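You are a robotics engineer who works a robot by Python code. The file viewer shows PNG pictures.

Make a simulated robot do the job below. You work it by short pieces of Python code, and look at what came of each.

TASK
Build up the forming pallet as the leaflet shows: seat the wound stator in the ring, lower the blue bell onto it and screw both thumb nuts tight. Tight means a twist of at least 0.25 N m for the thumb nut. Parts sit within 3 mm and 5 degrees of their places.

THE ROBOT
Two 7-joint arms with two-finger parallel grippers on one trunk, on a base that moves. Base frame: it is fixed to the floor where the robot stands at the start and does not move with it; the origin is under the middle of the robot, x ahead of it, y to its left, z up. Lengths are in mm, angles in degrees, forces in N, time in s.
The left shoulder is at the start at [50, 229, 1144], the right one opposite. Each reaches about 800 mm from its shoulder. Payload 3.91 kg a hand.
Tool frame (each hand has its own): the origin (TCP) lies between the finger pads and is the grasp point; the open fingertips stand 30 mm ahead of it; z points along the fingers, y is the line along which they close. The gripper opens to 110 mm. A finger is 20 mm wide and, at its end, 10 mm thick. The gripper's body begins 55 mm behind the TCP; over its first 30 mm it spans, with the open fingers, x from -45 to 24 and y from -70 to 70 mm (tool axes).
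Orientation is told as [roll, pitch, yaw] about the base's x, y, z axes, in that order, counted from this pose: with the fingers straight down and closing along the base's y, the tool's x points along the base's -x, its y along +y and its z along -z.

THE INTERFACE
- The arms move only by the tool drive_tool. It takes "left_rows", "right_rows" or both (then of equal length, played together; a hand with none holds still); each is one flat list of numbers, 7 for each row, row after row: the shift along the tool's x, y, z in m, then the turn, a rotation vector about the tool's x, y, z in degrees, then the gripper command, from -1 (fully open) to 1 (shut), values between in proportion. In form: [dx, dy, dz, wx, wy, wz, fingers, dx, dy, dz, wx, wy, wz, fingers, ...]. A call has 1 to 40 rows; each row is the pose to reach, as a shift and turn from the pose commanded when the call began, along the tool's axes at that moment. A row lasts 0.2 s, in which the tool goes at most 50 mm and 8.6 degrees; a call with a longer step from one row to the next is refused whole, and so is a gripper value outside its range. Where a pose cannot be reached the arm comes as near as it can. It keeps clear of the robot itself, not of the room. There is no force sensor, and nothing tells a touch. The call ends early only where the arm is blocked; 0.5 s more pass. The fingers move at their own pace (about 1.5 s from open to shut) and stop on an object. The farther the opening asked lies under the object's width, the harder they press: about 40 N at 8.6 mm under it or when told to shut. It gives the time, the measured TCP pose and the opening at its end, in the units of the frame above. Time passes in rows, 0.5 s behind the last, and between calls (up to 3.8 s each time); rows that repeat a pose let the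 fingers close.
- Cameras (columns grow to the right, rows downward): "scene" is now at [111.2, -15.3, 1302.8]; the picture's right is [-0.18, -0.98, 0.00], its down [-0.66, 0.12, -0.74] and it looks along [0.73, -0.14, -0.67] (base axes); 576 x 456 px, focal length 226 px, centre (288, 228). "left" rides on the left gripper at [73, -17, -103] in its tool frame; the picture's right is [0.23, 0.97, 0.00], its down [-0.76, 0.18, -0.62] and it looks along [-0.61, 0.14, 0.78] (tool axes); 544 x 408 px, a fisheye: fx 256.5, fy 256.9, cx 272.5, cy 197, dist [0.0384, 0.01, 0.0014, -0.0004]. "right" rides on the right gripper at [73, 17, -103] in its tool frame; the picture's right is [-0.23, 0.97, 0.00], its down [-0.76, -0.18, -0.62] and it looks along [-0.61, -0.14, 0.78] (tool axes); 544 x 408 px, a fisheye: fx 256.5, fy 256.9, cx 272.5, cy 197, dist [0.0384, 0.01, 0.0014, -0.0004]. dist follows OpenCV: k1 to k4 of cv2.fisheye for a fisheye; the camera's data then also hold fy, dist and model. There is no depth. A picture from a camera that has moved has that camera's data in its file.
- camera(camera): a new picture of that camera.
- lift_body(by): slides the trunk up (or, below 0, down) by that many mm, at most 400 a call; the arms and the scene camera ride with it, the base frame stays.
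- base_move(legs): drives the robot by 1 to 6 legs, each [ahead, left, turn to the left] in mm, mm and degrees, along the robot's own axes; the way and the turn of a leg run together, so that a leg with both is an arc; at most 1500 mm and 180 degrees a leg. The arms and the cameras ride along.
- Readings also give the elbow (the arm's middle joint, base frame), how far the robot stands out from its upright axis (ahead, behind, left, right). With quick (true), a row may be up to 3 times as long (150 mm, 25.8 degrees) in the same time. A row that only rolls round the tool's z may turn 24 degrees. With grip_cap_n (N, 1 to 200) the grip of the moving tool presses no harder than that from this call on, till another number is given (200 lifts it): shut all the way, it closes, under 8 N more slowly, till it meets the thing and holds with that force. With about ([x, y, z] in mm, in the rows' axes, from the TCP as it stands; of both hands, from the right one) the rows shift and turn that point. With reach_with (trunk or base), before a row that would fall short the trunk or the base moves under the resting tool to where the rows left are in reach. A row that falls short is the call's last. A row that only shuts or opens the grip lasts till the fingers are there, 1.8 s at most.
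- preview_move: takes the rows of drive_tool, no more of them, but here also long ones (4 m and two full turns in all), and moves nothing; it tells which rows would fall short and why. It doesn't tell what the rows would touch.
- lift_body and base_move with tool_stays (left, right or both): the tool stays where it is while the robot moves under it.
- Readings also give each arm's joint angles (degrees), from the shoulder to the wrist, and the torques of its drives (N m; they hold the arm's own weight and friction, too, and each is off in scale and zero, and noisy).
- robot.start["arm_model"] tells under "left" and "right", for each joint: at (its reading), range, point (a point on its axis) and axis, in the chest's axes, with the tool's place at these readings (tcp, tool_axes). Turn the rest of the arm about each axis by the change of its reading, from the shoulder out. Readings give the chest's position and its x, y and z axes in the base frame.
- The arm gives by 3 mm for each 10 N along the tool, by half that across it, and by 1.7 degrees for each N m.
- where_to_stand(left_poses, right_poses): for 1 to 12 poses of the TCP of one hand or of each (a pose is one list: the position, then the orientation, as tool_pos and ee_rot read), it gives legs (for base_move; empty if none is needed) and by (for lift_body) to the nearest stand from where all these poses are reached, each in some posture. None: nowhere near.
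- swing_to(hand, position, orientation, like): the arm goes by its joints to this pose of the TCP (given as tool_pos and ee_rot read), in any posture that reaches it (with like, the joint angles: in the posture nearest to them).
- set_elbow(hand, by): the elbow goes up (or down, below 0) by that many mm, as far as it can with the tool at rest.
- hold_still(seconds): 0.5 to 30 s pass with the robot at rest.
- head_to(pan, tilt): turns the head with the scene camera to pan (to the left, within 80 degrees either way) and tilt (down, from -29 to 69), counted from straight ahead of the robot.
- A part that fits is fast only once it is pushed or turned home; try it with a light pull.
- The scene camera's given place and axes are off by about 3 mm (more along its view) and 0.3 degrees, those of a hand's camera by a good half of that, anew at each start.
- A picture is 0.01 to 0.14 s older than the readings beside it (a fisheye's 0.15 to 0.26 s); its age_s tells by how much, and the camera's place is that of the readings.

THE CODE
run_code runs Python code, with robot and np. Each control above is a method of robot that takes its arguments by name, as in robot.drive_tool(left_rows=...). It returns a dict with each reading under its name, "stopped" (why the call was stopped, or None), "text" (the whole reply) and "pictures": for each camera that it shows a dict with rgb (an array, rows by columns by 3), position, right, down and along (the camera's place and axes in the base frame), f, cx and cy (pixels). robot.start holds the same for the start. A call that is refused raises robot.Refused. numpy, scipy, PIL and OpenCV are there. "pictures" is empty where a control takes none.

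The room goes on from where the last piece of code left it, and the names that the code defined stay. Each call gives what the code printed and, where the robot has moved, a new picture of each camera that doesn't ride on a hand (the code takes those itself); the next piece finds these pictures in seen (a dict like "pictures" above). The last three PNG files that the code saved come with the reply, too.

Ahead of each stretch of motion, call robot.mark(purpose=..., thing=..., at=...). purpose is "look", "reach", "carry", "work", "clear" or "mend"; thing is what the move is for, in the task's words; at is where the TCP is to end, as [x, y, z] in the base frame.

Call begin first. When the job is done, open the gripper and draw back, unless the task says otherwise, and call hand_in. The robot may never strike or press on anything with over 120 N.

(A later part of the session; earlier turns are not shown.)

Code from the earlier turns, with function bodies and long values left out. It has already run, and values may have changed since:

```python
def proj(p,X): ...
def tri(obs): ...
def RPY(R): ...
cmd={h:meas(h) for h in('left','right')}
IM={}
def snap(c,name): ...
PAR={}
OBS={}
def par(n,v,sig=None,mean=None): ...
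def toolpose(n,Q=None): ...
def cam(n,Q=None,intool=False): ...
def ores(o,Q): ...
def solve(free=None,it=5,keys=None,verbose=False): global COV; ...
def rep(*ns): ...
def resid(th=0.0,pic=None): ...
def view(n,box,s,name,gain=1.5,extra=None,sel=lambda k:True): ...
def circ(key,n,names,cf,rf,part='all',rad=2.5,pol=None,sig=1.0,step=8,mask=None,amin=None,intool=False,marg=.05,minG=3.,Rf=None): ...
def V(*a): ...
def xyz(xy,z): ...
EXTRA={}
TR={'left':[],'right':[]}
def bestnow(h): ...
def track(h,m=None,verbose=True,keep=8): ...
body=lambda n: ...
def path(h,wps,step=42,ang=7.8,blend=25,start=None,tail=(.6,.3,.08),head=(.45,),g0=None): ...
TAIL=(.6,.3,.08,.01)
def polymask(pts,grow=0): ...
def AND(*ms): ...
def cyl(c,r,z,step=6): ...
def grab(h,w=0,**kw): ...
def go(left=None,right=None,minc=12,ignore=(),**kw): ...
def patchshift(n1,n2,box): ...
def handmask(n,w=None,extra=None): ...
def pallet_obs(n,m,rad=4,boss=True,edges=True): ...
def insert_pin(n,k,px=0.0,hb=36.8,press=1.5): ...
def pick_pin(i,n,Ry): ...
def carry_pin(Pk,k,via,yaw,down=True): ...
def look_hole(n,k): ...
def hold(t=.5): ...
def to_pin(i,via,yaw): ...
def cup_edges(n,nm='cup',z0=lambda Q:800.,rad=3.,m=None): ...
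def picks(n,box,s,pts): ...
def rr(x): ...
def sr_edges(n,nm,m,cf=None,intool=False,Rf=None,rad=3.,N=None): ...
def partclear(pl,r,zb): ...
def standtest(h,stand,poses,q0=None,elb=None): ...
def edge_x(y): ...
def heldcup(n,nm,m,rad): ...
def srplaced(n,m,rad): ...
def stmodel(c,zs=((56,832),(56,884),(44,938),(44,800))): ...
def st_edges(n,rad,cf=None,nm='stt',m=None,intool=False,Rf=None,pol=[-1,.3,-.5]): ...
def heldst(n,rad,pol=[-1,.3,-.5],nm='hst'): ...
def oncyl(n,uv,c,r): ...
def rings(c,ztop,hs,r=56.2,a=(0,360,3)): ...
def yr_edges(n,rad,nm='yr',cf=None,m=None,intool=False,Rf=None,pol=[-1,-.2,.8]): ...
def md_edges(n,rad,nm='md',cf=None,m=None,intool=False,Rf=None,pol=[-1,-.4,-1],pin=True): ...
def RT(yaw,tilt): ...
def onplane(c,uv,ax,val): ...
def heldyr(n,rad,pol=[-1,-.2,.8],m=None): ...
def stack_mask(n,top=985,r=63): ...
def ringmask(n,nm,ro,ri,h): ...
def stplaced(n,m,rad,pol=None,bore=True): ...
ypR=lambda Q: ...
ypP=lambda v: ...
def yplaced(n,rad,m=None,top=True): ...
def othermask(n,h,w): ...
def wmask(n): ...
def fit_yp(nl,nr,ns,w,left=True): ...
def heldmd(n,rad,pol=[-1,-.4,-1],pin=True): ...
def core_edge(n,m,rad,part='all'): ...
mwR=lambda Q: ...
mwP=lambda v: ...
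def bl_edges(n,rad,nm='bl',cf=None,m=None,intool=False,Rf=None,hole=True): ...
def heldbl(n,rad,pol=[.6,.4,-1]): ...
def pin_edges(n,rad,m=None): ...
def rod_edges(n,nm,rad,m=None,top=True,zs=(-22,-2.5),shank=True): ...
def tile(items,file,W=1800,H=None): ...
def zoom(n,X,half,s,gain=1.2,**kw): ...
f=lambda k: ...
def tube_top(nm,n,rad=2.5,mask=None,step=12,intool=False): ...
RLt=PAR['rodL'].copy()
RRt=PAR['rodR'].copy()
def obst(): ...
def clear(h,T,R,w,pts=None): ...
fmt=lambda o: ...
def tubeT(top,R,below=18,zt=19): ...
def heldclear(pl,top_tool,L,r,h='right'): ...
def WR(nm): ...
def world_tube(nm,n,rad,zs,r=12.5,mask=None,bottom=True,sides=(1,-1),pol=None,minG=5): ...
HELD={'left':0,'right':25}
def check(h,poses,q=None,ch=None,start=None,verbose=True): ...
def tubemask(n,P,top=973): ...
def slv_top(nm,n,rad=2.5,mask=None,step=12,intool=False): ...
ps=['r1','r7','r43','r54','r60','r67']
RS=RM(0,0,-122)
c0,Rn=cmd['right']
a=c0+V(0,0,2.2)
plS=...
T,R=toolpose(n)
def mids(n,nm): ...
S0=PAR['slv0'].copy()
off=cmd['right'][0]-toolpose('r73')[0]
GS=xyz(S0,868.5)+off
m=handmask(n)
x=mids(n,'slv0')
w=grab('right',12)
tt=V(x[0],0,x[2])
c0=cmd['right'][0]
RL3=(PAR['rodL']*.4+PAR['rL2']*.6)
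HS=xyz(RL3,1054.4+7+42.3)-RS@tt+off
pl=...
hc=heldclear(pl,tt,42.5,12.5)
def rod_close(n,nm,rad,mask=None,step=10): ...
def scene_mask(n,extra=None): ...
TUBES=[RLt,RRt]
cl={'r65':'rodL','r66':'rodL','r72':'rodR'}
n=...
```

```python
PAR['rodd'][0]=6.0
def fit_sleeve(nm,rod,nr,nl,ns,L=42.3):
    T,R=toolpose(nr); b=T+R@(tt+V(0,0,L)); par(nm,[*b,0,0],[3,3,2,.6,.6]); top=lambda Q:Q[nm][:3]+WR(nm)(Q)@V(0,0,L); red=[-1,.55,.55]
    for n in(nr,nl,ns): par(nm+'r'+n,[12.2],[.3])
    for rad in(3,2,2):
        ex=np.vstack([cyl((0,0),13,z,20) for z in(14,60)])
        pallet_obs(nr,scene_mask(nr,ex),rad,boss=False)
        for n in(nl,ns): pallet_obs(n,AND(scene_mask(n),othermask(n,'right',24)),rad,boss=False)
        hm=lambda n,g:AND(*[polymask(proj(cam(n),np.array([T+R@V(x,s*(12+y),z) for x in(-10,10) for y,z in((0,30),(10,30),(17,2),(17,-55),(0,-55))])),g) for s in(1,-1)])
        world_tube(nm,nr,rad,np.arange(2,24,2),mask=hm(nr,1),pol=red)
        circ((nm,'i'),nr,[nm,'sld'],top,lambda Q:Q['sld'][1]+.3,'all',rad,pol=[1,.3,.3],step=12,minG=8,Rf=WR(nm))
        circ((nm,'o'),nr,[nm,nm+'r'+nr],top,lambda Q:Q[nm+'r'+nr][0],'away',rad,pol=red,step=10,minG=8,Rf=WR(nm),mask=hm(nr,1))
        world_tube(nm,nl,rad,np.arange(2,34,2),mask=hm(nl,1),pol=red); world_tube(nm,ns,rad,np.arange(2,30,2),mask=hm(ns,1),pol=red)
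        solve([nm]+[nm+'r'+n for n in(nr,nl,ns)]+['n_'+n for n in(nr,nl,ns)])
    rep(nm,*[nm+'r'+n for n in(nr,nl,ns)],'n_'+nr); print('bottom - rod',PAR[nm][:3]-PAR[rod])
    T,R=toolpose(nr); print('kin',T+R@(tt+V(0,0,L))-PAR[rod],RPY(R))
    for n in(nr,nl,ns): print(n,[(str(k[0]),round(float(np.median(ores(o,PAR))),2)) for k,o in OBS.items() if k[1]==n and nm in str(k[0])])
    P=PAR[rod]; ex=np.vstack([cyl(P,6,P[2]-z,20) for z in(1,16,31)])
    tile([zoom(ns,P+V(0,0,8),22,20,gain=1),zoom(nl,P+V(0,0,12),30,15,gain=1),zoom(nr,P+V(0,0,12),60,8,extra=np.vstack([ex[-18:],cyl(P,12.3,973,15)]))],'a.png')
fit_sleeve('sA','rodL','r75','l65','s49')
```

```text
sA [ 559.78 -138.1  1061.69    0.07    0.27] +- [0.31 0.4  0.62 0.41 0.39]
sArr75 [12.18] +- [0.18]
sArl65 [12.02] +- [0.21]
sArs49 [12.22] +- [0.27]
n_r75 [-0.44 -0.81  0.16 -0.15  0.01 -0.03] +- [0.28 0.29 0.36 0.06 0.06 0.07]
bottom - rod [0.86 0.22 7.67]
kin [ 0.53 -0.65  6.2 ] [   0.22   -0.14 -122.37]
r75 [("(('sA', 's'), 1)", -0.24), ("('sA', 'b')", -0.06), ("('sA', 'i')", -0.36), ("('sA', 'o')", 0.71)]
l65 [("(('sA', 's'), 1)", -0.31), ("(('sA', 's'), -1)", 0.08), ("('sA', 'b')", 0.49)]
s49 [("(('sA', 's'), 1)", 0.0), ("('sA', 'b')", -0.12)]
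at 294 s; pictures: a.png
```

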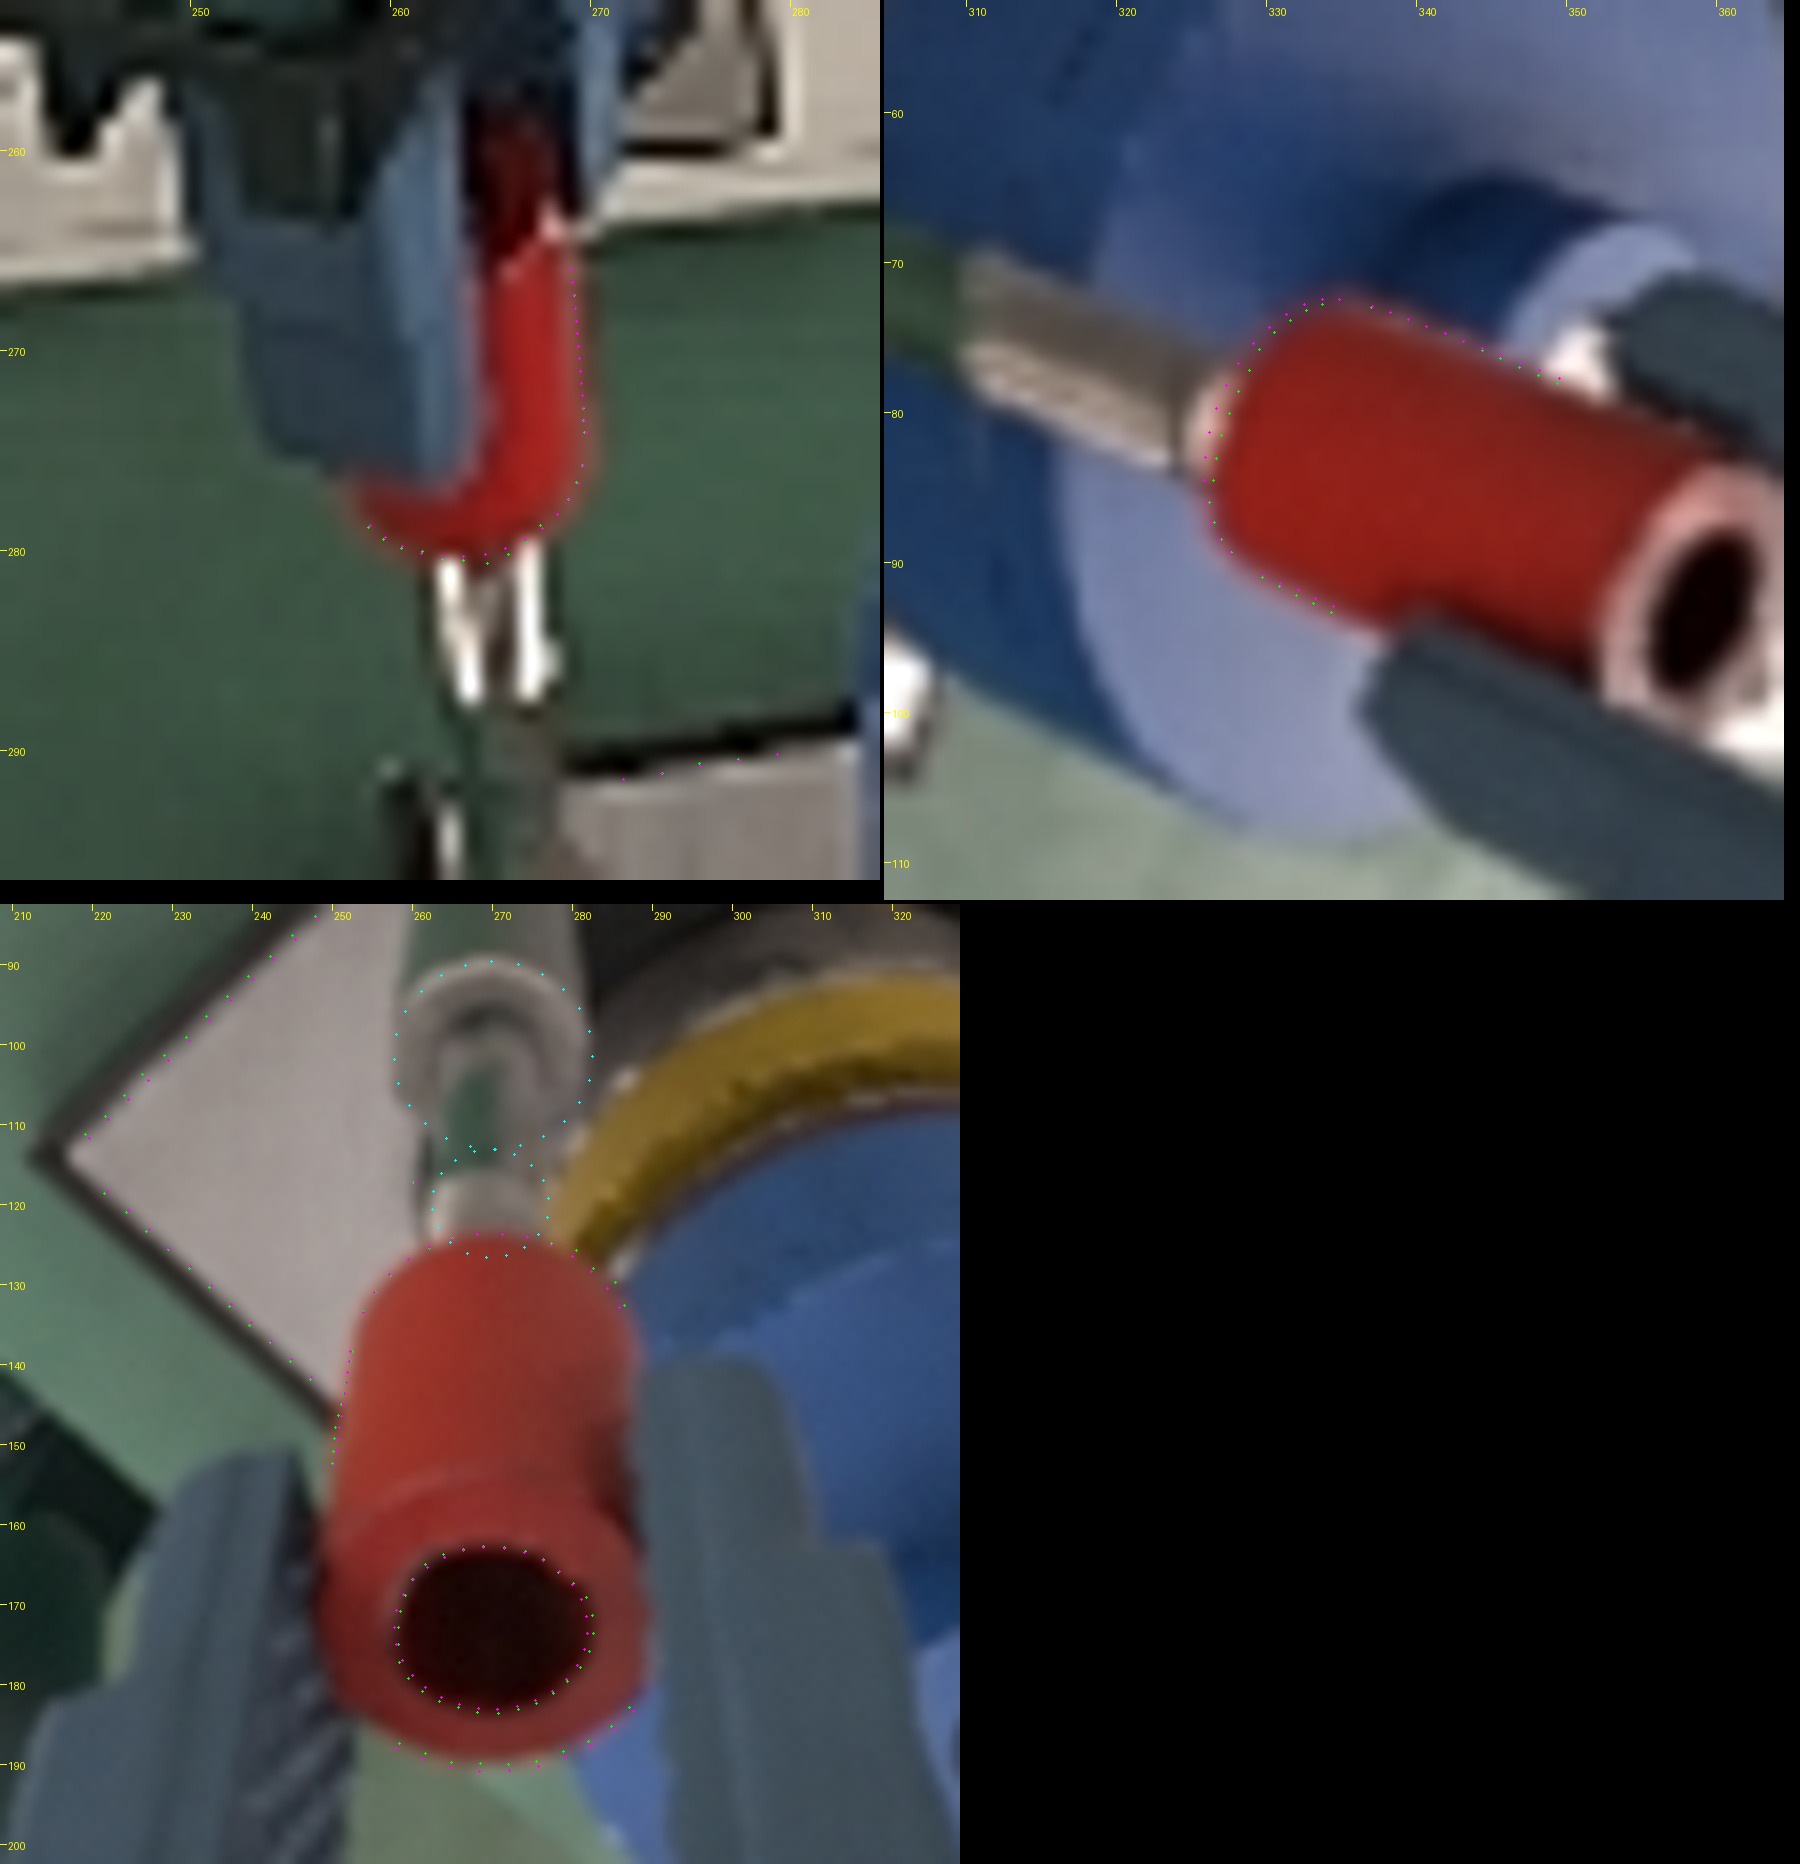

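```python
def dz(h='right'): return bestnow(h)[0]-cmd[h][0]
d0=dz(); c0,Rn=cmd['right']; Tn=c0+V(-1.0,-.1,0)
go(right=[(Tn-V(0,0,z),Rn,12) for z in(2,5,8,11,14)],minc=4)
d1=dz(); snap('right','r76'); sl=patchshift('r75','r76',(252,155,290,190)); print(d0,d1,sl)
if d1[2]-d0[2]<2.5 and abs(sl).max()<.7:
    go(right=path('right',[(Tn-V(0,0,76),Rn,12,20),(Tn-V(0,0,89.8),Rn,12,6)],blend=0),minc=4)
    print(dz()-d0); snap('right','r77'); print(patchshift('r76','r77',(250,178,290,192)))
snap('left','l66'); snap('scene','s50')
tile([zoom('s50',xyz(RLt,1000),30,14,gain=1),zoom('l66',xyz(RLt,1000),45,10,gain=1),view('r77' if 'r77' in IM else 'r76',(170,60,370,260),4,None)],'a.png')
```

```text
right 5 rows; err 0.0 q [ 95.  20. -93. 107. -86.  88.  25.] margins [ 74.  43.  54.  37.  78.  26. 147.] elbow [ 504. -434. 1305.] {'body': 104, 'wrist': 124, 'cam': 158, 'fing': 23, 'fore': 207, 'upper': 216}
t 295.3 stopped None base [178.0, -96.0, -3.4] chest z 1281.3
  right [ 557.7 -138.3 1103. ] [0.1, -0.1, -122.3] w 23.6 | meas-cmd [-0.6  -0.05 -1.61] [-0.14 -0.03 -0.3 ]
    q [94.7, 19.6, -92.8, 106.8, -86.2, 87.7, 26.0] tq [12.85, 0.07, 5.85, 0.48, -0.13, 0.04, 0.01] elb [504.1, -432.8, 1306.3]
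[ 0.67  0.8  -0.89] [-0.71  0.49 -1.28] [0.02 0.03]
right 8 rows; err 0.0 q [ 88.  19. -99. 106. -95.  81.  26.] margins [ 76.  42.  48.  37.  69.  28. 146.] elbow [ 506. -430. 1266.] {'body': 28, 'wrist': 48, 'cam': 92, 'fing': 6, 'fore': 131, 'upper': 179}
t 297.1 stopped None base [178.0, -96.0, -3.4] chest z 1281.4
  right [ 560.3 -136.4 1029.4] [0.2, 0.0, -122.3] w 23.6 | meas-cmd [2.   1.85 0.59] [-0.11 -0.17 -0.3 ]
    q [87.5, 18.9, -98.6, 105.6, -95.0, 81.6, 26.2] tq [11.69, -0.44, 4.92, 1.3, -0.12, -0.03, 0.02] elb [509.7, -428.5, 1266.2]
[0.03 0.79 2.33]
[ 0.01 -0.01]
at 297 s; pictures: scene, a.png
```

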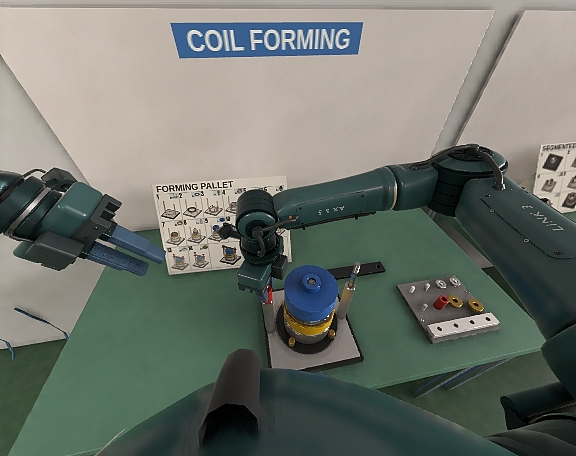

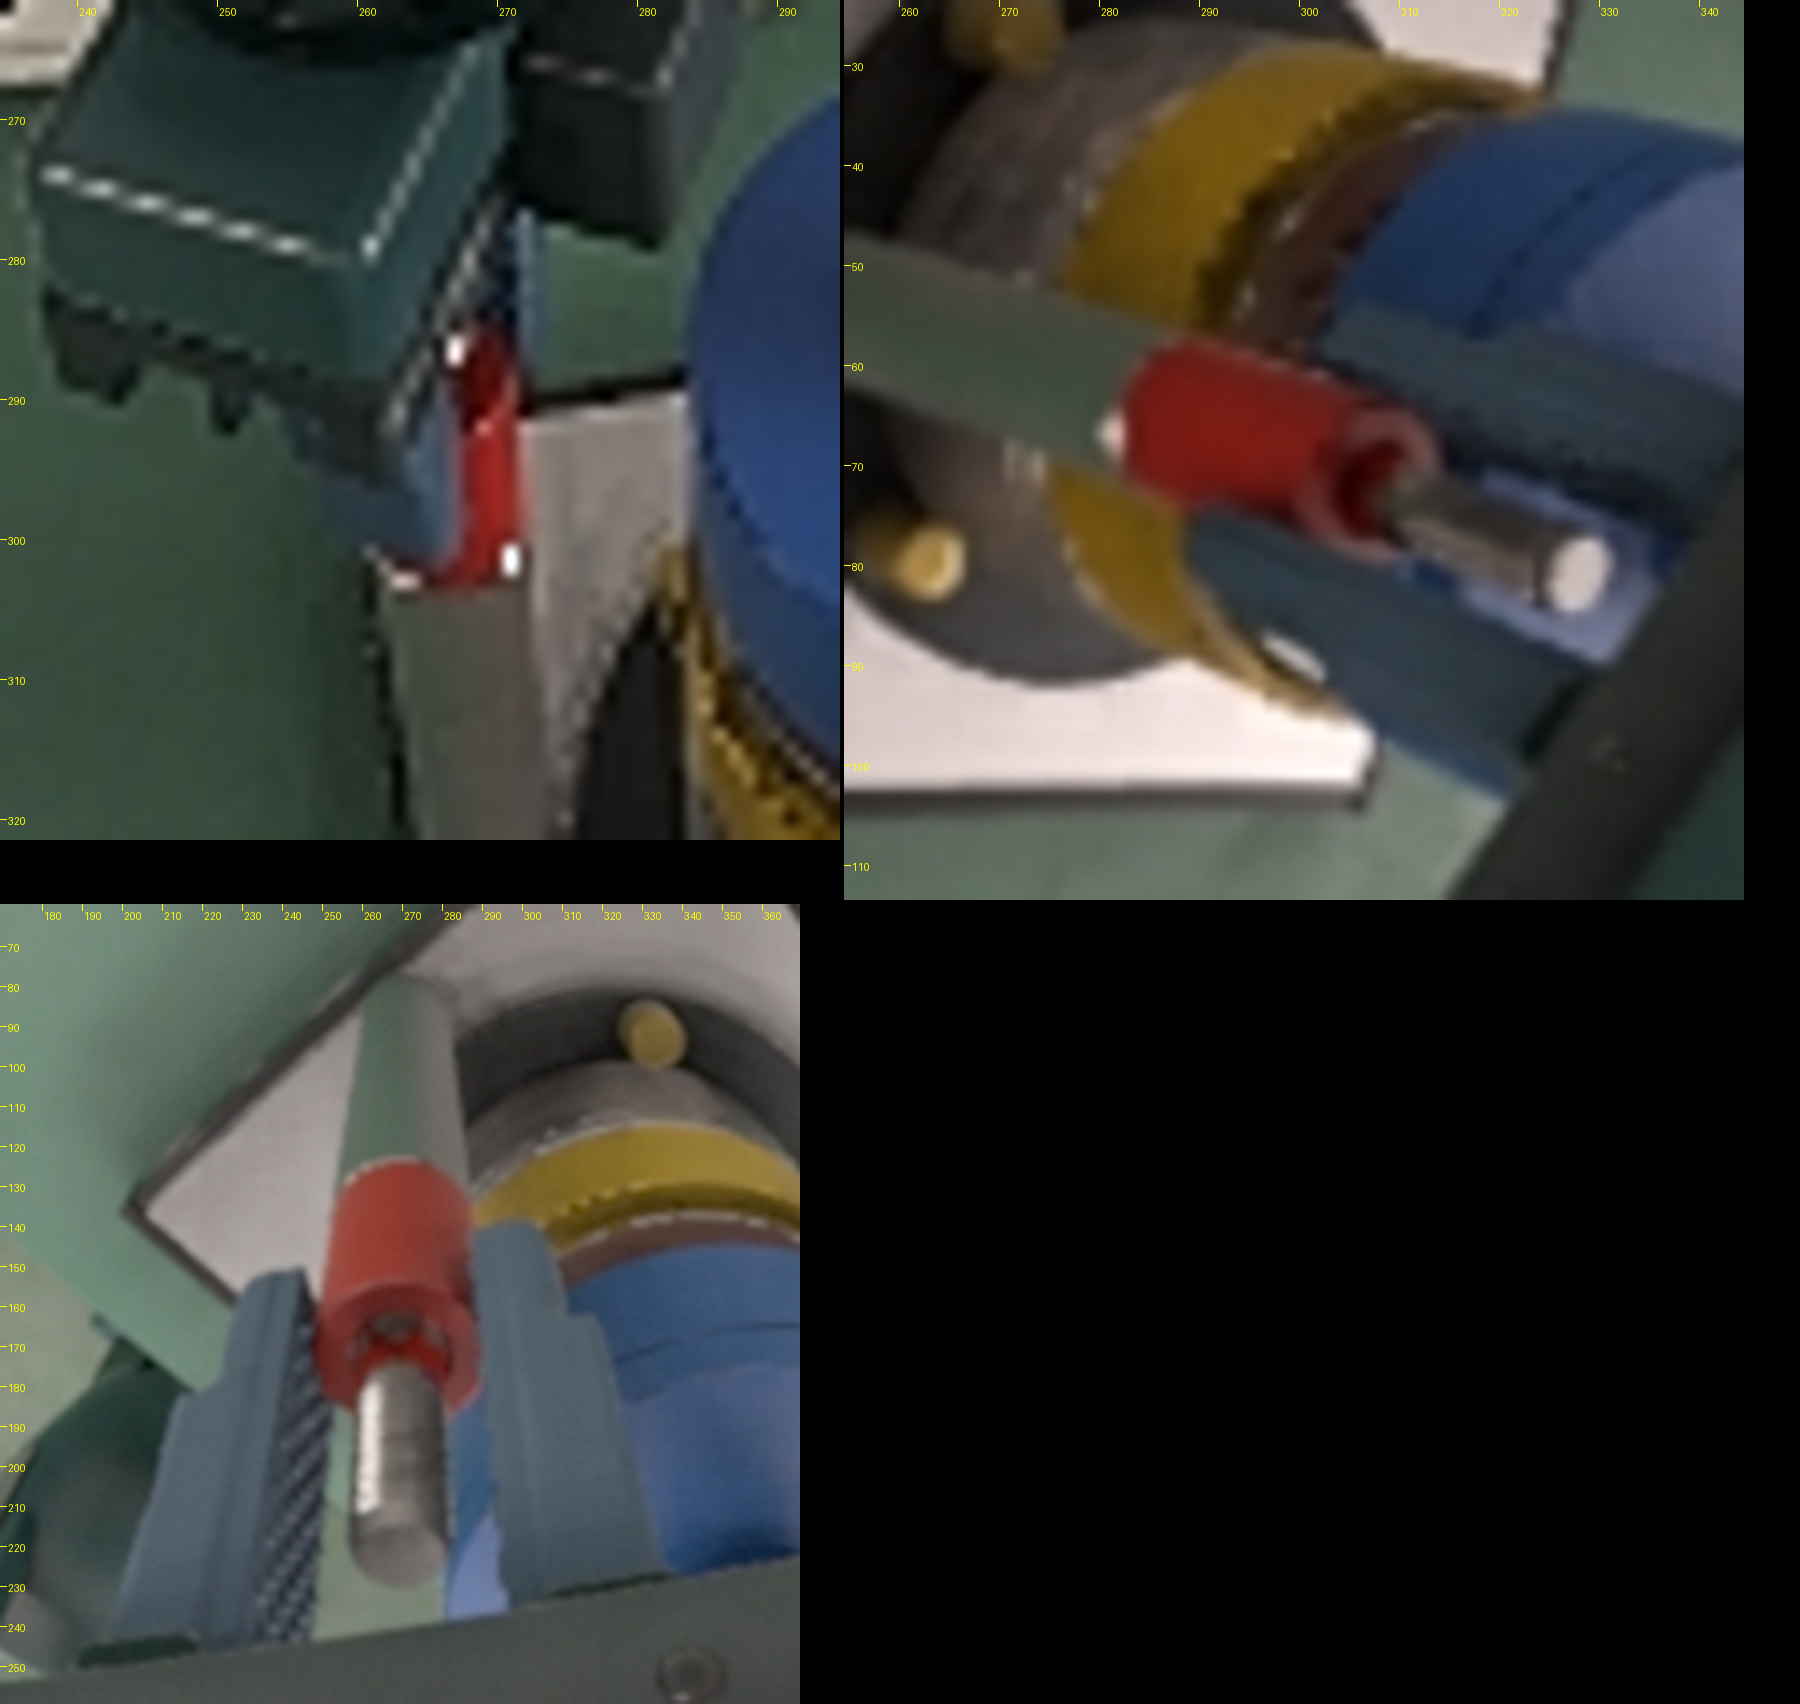

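```python
c0,Rn=cmd['right']; a=c0+V(0,0,1.5); S1=PAR['slv1'].copy(); GS=xyz(S1,868.5)
EXTRA['tubeL']=(RLt[0],RLt[1],833,1003,12.3); HELD['right']=0
plS=path('right',[(xyz(a,1098),Rn,35,32),(V(556,-200,1112),RS,38),(V(548,-380,1112),RS,40),(V(525,-520,1040),RS,40),(GS+V(0,10,75),RS,40),(GS+V(0,0,28),RS,40,25)],start=(a,Rn),g0=35,tail=TAIL,blend=20)
check('right',plS,start=(a,Rn)); print([min(clear('right',T,R,w).values()) for T,R,w in plS])
robot.mark(purpose='clear',thing='red sleeve',at=[558,-138,1100])
go(right=[(a,Rn,35)],minc=2)
robot.mark(purpose='reach',thing='second red sleeve',at=[float(v) for v in GS])
go(right=plS,minc=3)
TR['right']=[]; track('right')
n='r78'; snap('right',n); m=handmask(n)
for rad in(4,2):
    slv_top('slv1',n,rad,m,step=8); solve(['n_'+n])
print('in tool',mids(n,'slv1')); rep('n_'+n); resid(0,n)
view(n,(100,0,444,250),5,'a.png',gain=1.2); snap('left','l67'); snap('scene','s51')
```

```text
right 21 rows; err 0.0 q [  74.   81. -109.   88.  -92.   56.  -52.] margins [ 74.  42.  38.  24.  69.  25. 120.] elbow [ 260. -636. 1256.] {'body': 37, 'wrist': 57, 'cam': 100, 'fing': 5, 'fore': 140, 'upper': 182}
[8, 12, 20, 43, 66, 52, 31, 29, 40, 66, 101, 129, 138, 150, 170, 193, 201, 204, 204, 204, 204]
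right 1 rows; err 0.0 q [ 88.  19. -99. 106. -95.  82.  26.] margins [ 82.  42.  48.  38.  69.  33. 146.] elbow [ 506. -431. 1266.] {'body': 30, 'wrist': 50, 'cam': 94, 'fing': 5, 'fore': 133, 'upper': 179}
t 297.8 stopped None base [178.0, -96.0, -3.4] chest z 1281.3
  right [ 560.1 -136.4 1029.3] [0.2, 0.0, -122.3] w 34.6 | meas-cmd [ 1.8   1.85 -1.01] [-0.11 -0.17 -0.3 ]
    q [87.5, 18.9, -98.6, 105.6, -95.0, 81.6, 26.3] tq [13.41, -0.35, 5.78, 1.28, -0.05, 0.12, -0.01] elb [509.7, -428.5, 1266.2]
right 21 rows; err 0.0 q [  74.   81. -109.   88.  -92.   56.  -52.] margins [ 74.  42.  38.  24.  69.  25. 120.] elbow [ 260. -636. 1256.] {'body': 37, 'wrist': 57, 'cam': 100, 'fing': 5, 'fore': 140, 'upper': 182}
t 302.2 stopped None base [178.0, -96.0, -3.4] chest z 1283.5
  right [ 508.4 -630.5  896.8] [-0.2, 0.0, -122.2] w 39.6 | meas-cmd [0.54 1.11 0.3 ] [ 0.11  0.17 -0.2 ]
    q [68.2, 80.4, -102.0, 88.3, -92.9, 56.6, -51.9] tq [7.34, 3.73, 4.6, 0.86, -0.18, 0.0, 0.01] elb [259.9, -638.1, 1253.0]
track right [ 0.23  1.28  0.58  0.15  0.22 -0.27] resid [0. 0. 0.] [-0. -0. -0.]
in tool [-0.75  0.33 43.9 ]
n_r78 [ 0.12 -0.61  0.15 -0.02 -0.01  0.  ] +- [0.21 0.2  0.35 0.08 0.08 0.08]
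(('slv1', 'o'), 'r78') rms 0.40 med 0.28 n 25
(('slv1', 'i'), 'r78') rms 0.67 med -0.68 n 30
at 302 s; pictures: scene, a.png
```

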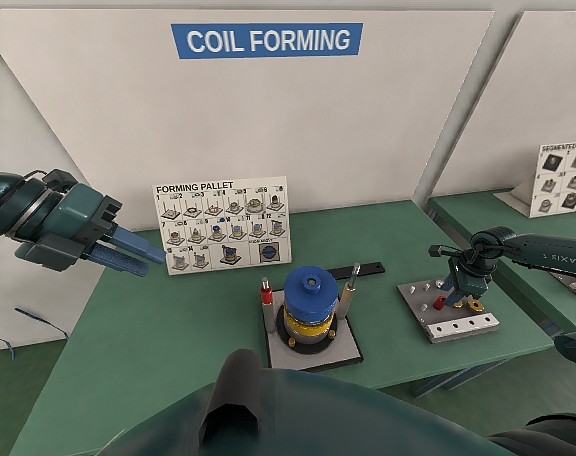

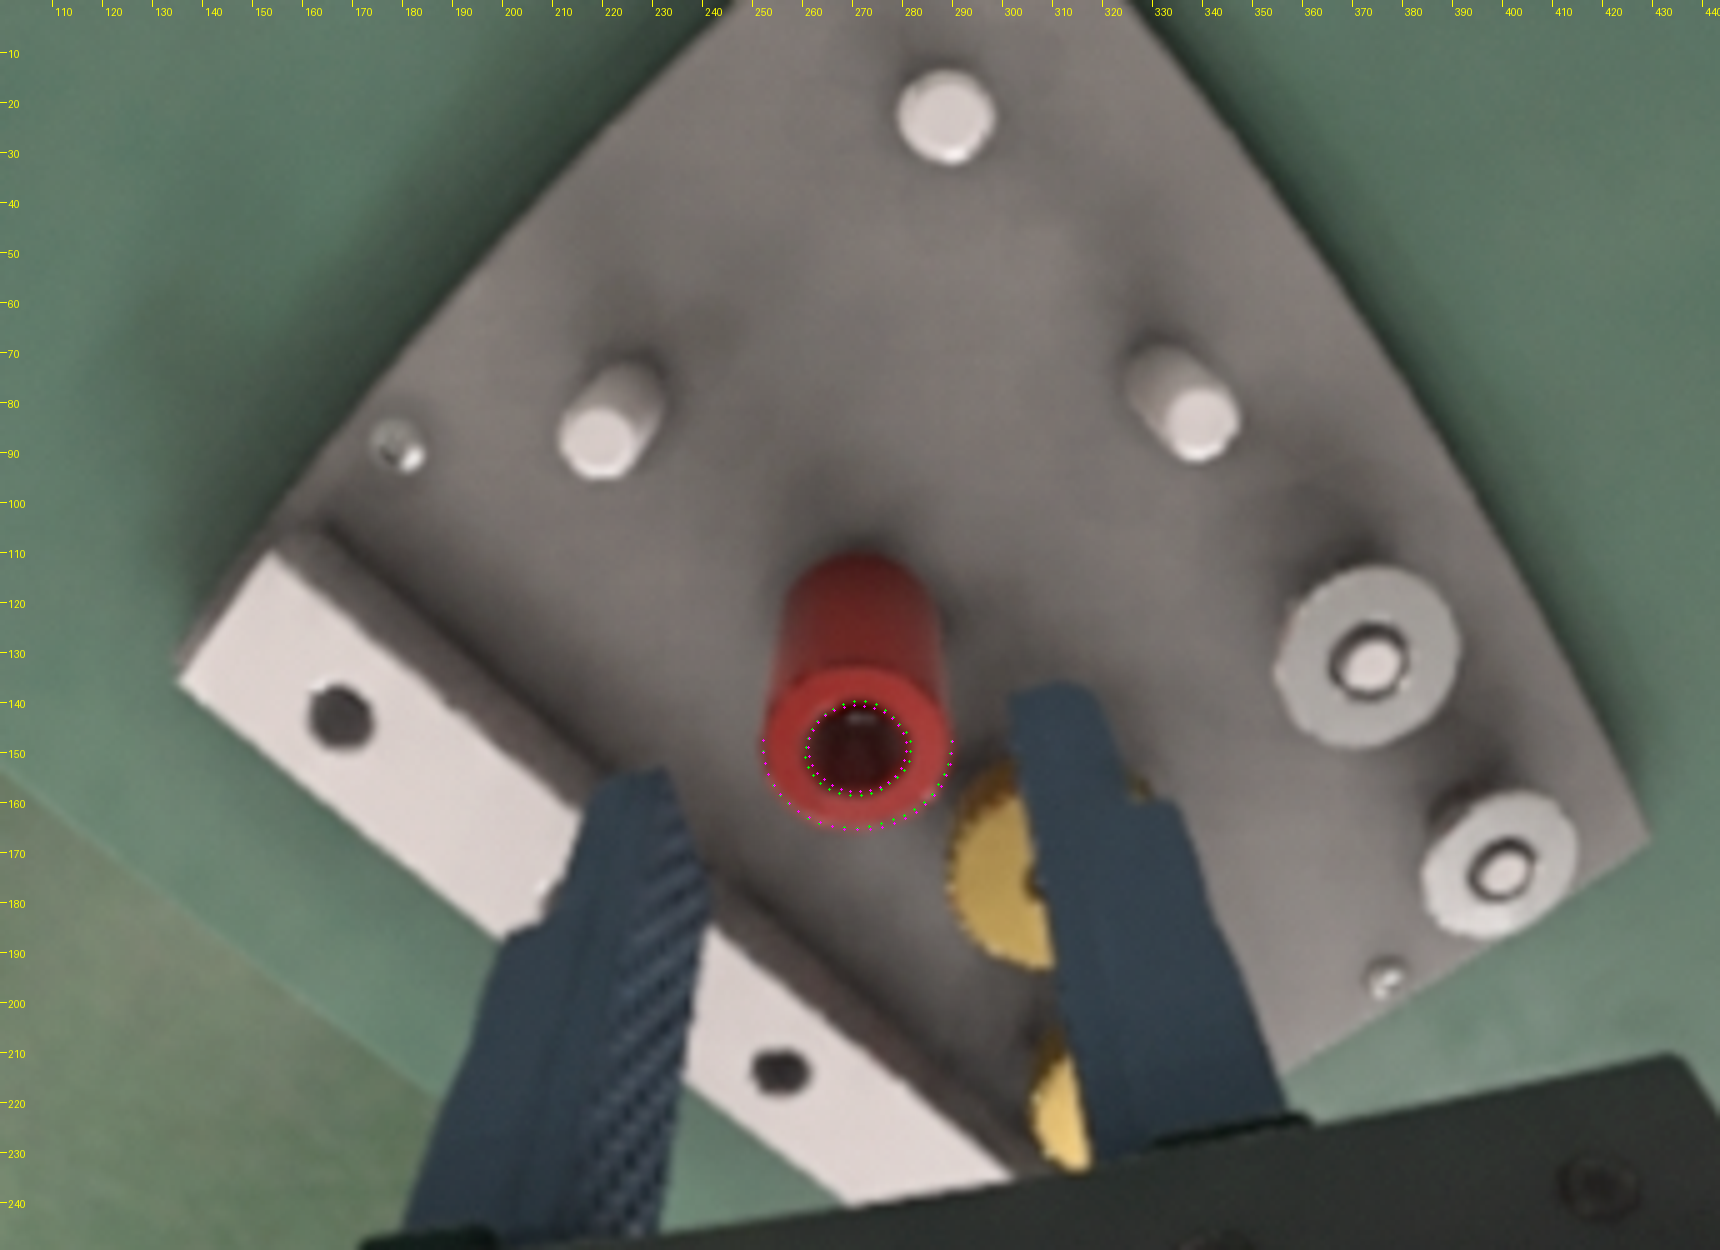

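```python
off=cmd['right'][0]-toolpose('r78')[0]
GS=xyz(S1,868.5)+off
go(right=path('right',[(GS,RS,34,14)],tail=TAIL))
n='r79'; snap('right',n); m=handmask(n)
for rad in(3,2): slv_top('slv1',n,rad,m,step=8); solve(['n_'+n])
x=mids(n,'slv1'); print('in tool',x); resid(0,n)
assert abs(x[1])<1.3 and abs(x[0])<2
w=grab('right',12); HELD['right']=24; assert 21<w<27
tt=V(x[0],0,x[2]); c0=cmd['right'][0]
RRt=PAR['rodR'].copy(); RLt=PAR['rodL'].copy(); HS=xyz(RRt,1054+7+42.3)-RS@tt+off+V(-.4,0,0)
pl=path('right',[(c0+V(0,0,10),RS,12,16),(c0+V(0,0,55),RS,12,30),(V(535,-470,1100),RS,12),(V(545,-385,1130),RS,12),(HS+V(0,-8,8),RS,12),(HS,RS,12,15)],tail=TAIL,blend=40)
hc=heldclear(pl,tt,42.5,12.5); print(hc); assert hc.min()>=5
robot.mark(purpose='carry',thing='second red sleeve',at=[547,-338,1030])
go(right=pl)
snap('right','r80'); snap('left','l68'); snap('scene','s52')
fit_sleeve('sB','rodR','r80','l68','s52')
```

```text
right 6 rows; err 0.0 q [  65.   78. -104.   85.  -93.   52.  -53.] margins [102.  67.  43.  56.  71.  59. 119.] elbow [ 271. -633. 1243.] {'body': 236, 'wrist': 238, 'cam': 199, 'fing': 259, 'fore': 257, 'upper': 335}
t 303.6 stopped None base [178.0, -96.0, -3.4] chest z 1283.5
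  right [ 506.2 -631.9  868.6] [0.5, -0.1, -121.8] w 34.5 | meas-cmd [-1.6  -0.85  0.41] [-0.35 -0.37  0.2 ]
    q [64.9, 77.9, -103.1, 85.1, -93.0, 51.8, -52.6] tq [7.75, 5.31, 4.72, 0.99, -0.11, 0.1, 0.0] elb [267.2, -636.2, 1243.5]
in tool [ 1.4   0.6  15.62]
(('slv1', 'o'), 'r79') rms 0.44 med 0.05 n 16
(('slv1', 'i'), 'r79') rms 0.80 med -0.62 n 30
t 304.4 stopped None base [178.0, -96.0, -3.4] chest z 1283.5
  right [ 506.2 -632.   868.7] [0.5, -0.1, -121.8] w 23.3 | meas-cmd [-1.6  -0.95  0.51] [-0.35 -0.37  0.2 ]
    q [64.9, 77.9, -103.1, 85.1, -93.0, 51.8, -52.6] tq [7.47, 4.54, 4.45, 0.78, -0.06, 0.13, 0.0] elb [267.2, -636.2, 1243.5]
[269 269 269 269 267 265 263 257 251 245 239 232 226 219 212 205 198 192 185 178 172 166 160 154 150 144 137 130 122 114 107  98  88  80  71  62  53  45  37
  28  21  15  14  10   7   6   6]
right 16 rows; err 0.0 q [ 91.  57. -86. 121. -87.  94.   3.] margins [ 79.  62.  44.  23.  68.  20. 120.] elbow [ 383. -590. 1287.] {'body': 118, 'wrist': 138, 'cam': 139, 'fing': 36, 'fore': 221, 'upper': 302}
t 307.9 stopped None base [178.0, -96.0, -3.4] chest z 1284.7
  right [ 545.2 -338.1 1117.5] [0.5, -0.1, -121.8] w 23.3 | meas-cmd [-0.7   0.58 -1.11] [-0.35 -0.37  0.2 ]
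    q [89.2, 57.2, -84.6, 122.0, -88.2, 94.4, 3.3] tq [10.55, 0.27, 5.73, 0.53, -0.08, 0.07, -0.03] elb [385.5, -591.5, 1286.8]
sB [ 544.57 -336.82 1060.67    0.09    0.3 ] +- [0.33 0.41 0.63 0.39 0.37]
sBrr80 [12.26] +- [0.16]
sBrl68 [12.14] +- [0.25]
sBrs52 [12.17] +- [0.26]
n_r80 [-0.52 -0.77  0.26 -0.14  0.05 -0.02] +- [0.3  0.3  0.37 0.06 0.06 0.08]
bottom - rod [-2.54  1.23  6.65]
kin [-2.65  0.54  5.63] [   0.45   -0.21 -121.77]
r80 [("(('sB', 's'), 1)", -0.22), ("(('sB', 's'), -1)", -0.19), ("('sB', 'b')", 0.04), ("('sB', 'i')", -0.01), ("('sB', 'o')", 0.87)]
l68 [("(('sB', 's'), 1)", -0.25), ("(('sB', 's'), -1)", 0.16), ("('sB', 'b')", 0.52)]
s52 [("(('sB', 's'), -1)", -0.01), ("('sB', 'b')", 0.2)]
at 308 s; pictures: scene, a.png
```

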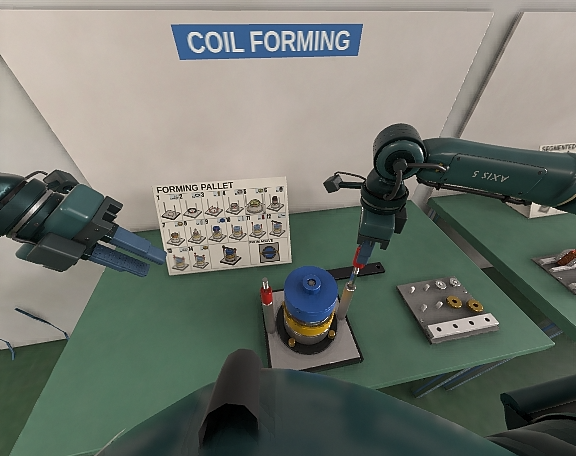

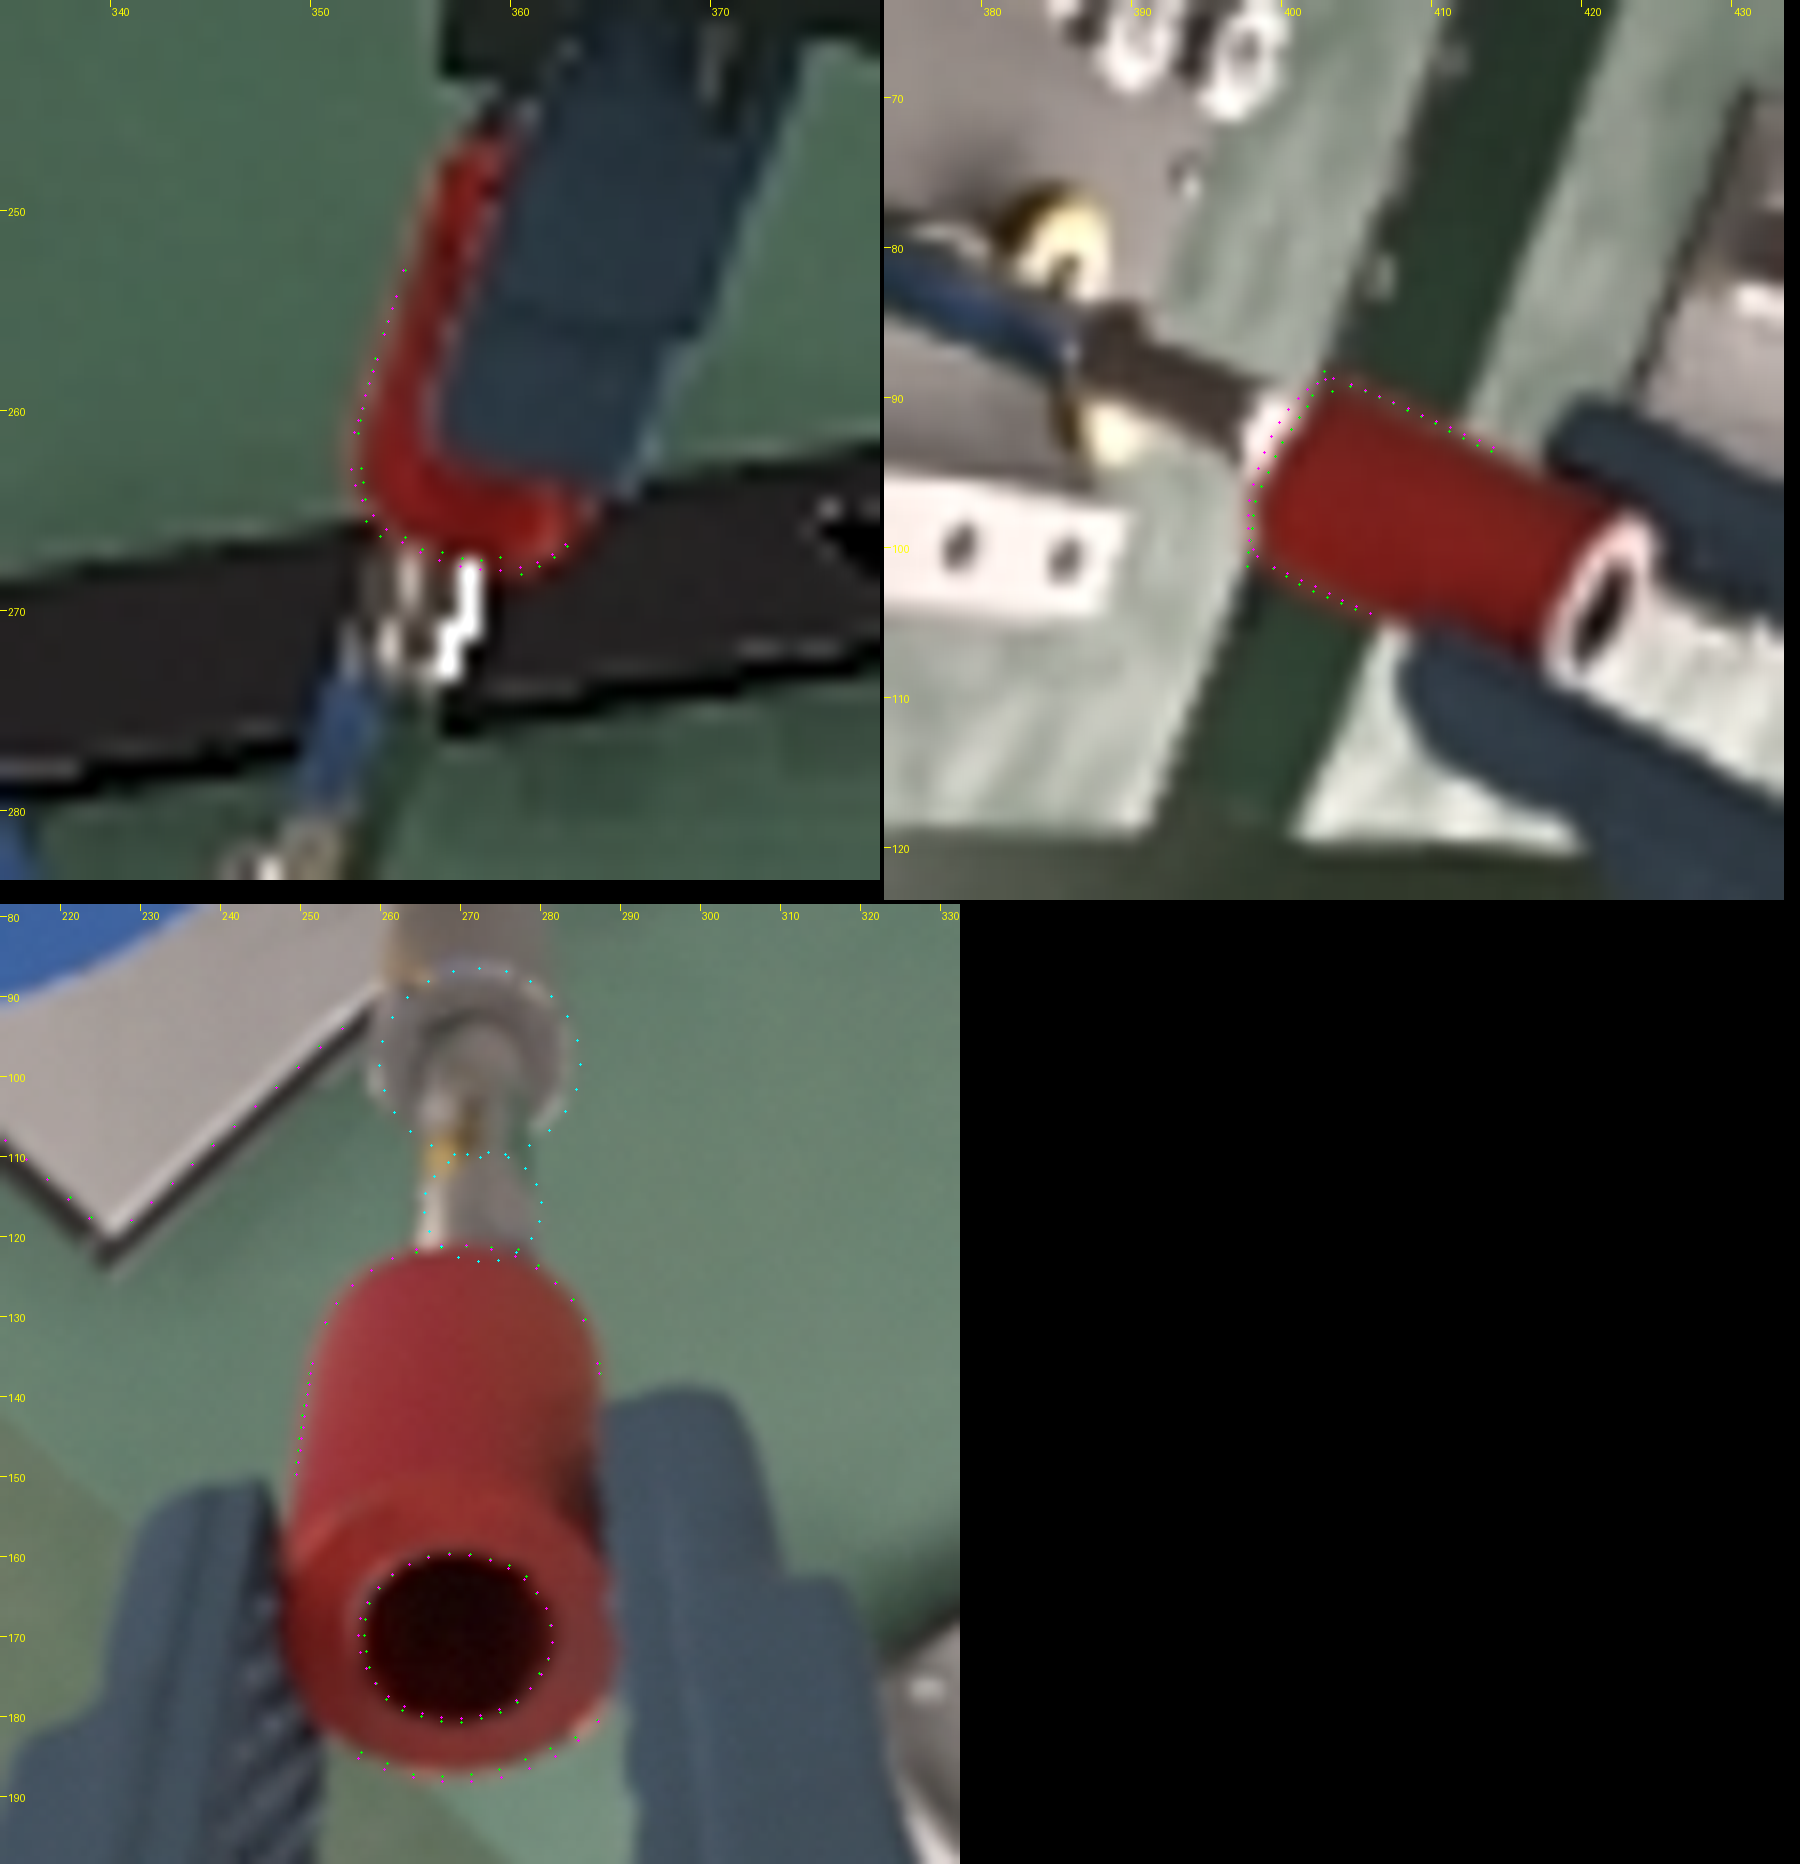

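```python
d0=dz(); c0,Rn=cmd['right']; Tn=c0+V(2.25,-.85,0)
go(right=[(Tn-V(0,0,z),Rn,12) for z in(1.5,4,7,10,13)],minc=4)
d1=dz(); snap('right','r81'); sl=patchshift('r80','r81',(252,152,290,187)); print(d0,d1,sl)
if d1[2]-d0[2]<2.5 and abs(sl).max()<.7:
    go(right=path('right',[(Tn-V(0,0,75),Rn,12,20),(Tn-V(0,0,89),Rn,12,6)],blend=0),minc=4)
    print(dz()-d0); snap('right','r82'); print(patchshift('r81','r82',(250,175,290,190)))
snap('left','l69'); snap('scene','s53')
tile([zoom('s53',xyz(RRt,1000),30,14,gain=1),zoom('l69',xyz(RRt,1000),45,10,gain=1),view('r82' if 'r82' in IM else 'r81',(170,60,370,260),4,None)],'a.png')
bp=['r60','r63','r67','r70','r29','r30','r32','r42','s39']
tile([zoom(n,V(695,-440,806),100 if n[0]=='r' else 50,3 if n[0]=='r' else 6,extra=np.array([[700,-340,808],[690,-540,808]]),sel=lambda k:False) for n in bp],'b.png',W=1820)
```

```text
right 5 rows; err 0.0 q [ 88.  57. -85. 121. -90.  93.   2.] margins [ 81.  80.  62.  23.  74.  21. 170.] elbow [ 383. -590. 1280.] {'body': 105, 'wrist': 125, 'cam': 159, 'fing': 23, 'fore': 208, 'upper': 300}
t 309.4 stopped None base [178.0, -95.9, -3.4] chest z 1284.7
  right [ 546.9 -340.2 1105.1] [0.3, 0.0, -121.8] w 23.3 | meas-cmd [-1.25 -0.67 -0.51] [-0.16 -0.25  0.2 ]
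    q [87.7, 57.4, -85.3, 121.6, -90.0, 92.9, 2.6] tq [10.05, -0.47, 5.35, 0.82, -0.22, 0.36, 0.04] elb [380.6, -593.5, 1279.7]
[-2.18  0.98 -1.39] [-1.91 -0.31 -0.21] [-0.01  0.01]
right 9 rows; err 0.0 q [  80.   56.  -91.  119. -100.   85.    2.] margins [ 83.  79.  56.  23.  64.  23. 170.] elbow [ 382. -588. 1251.] {'body': 29, 'wrist': 49, 'cam': 93, 'fing': 5, 'fore': 132, 'upper': 287}
t 311.3 stopped None base [178.0, -96.0, -3.4] chest z 1282.7
  right [ 546.3 -340.  1030.1] [0.3, -0.1, -121.8] w 23.3 | meas-cmd [-1.85 -0.47  0.49] [-0.24 -0.2   0.2 ]
    q [81.5, 56.6, -92.4, 120.3, -99.2, 84.4, 2.6] tq [9.1, -0.2, 4.5, 1.28, -0.03, -0.02, -0.02] elb [381.3, -590.8, 1256.2]
[ 0.04 -1.17  2.73]
[-0.   -0.01]
at 311 s; pictures: scene, a.png, b.png
```

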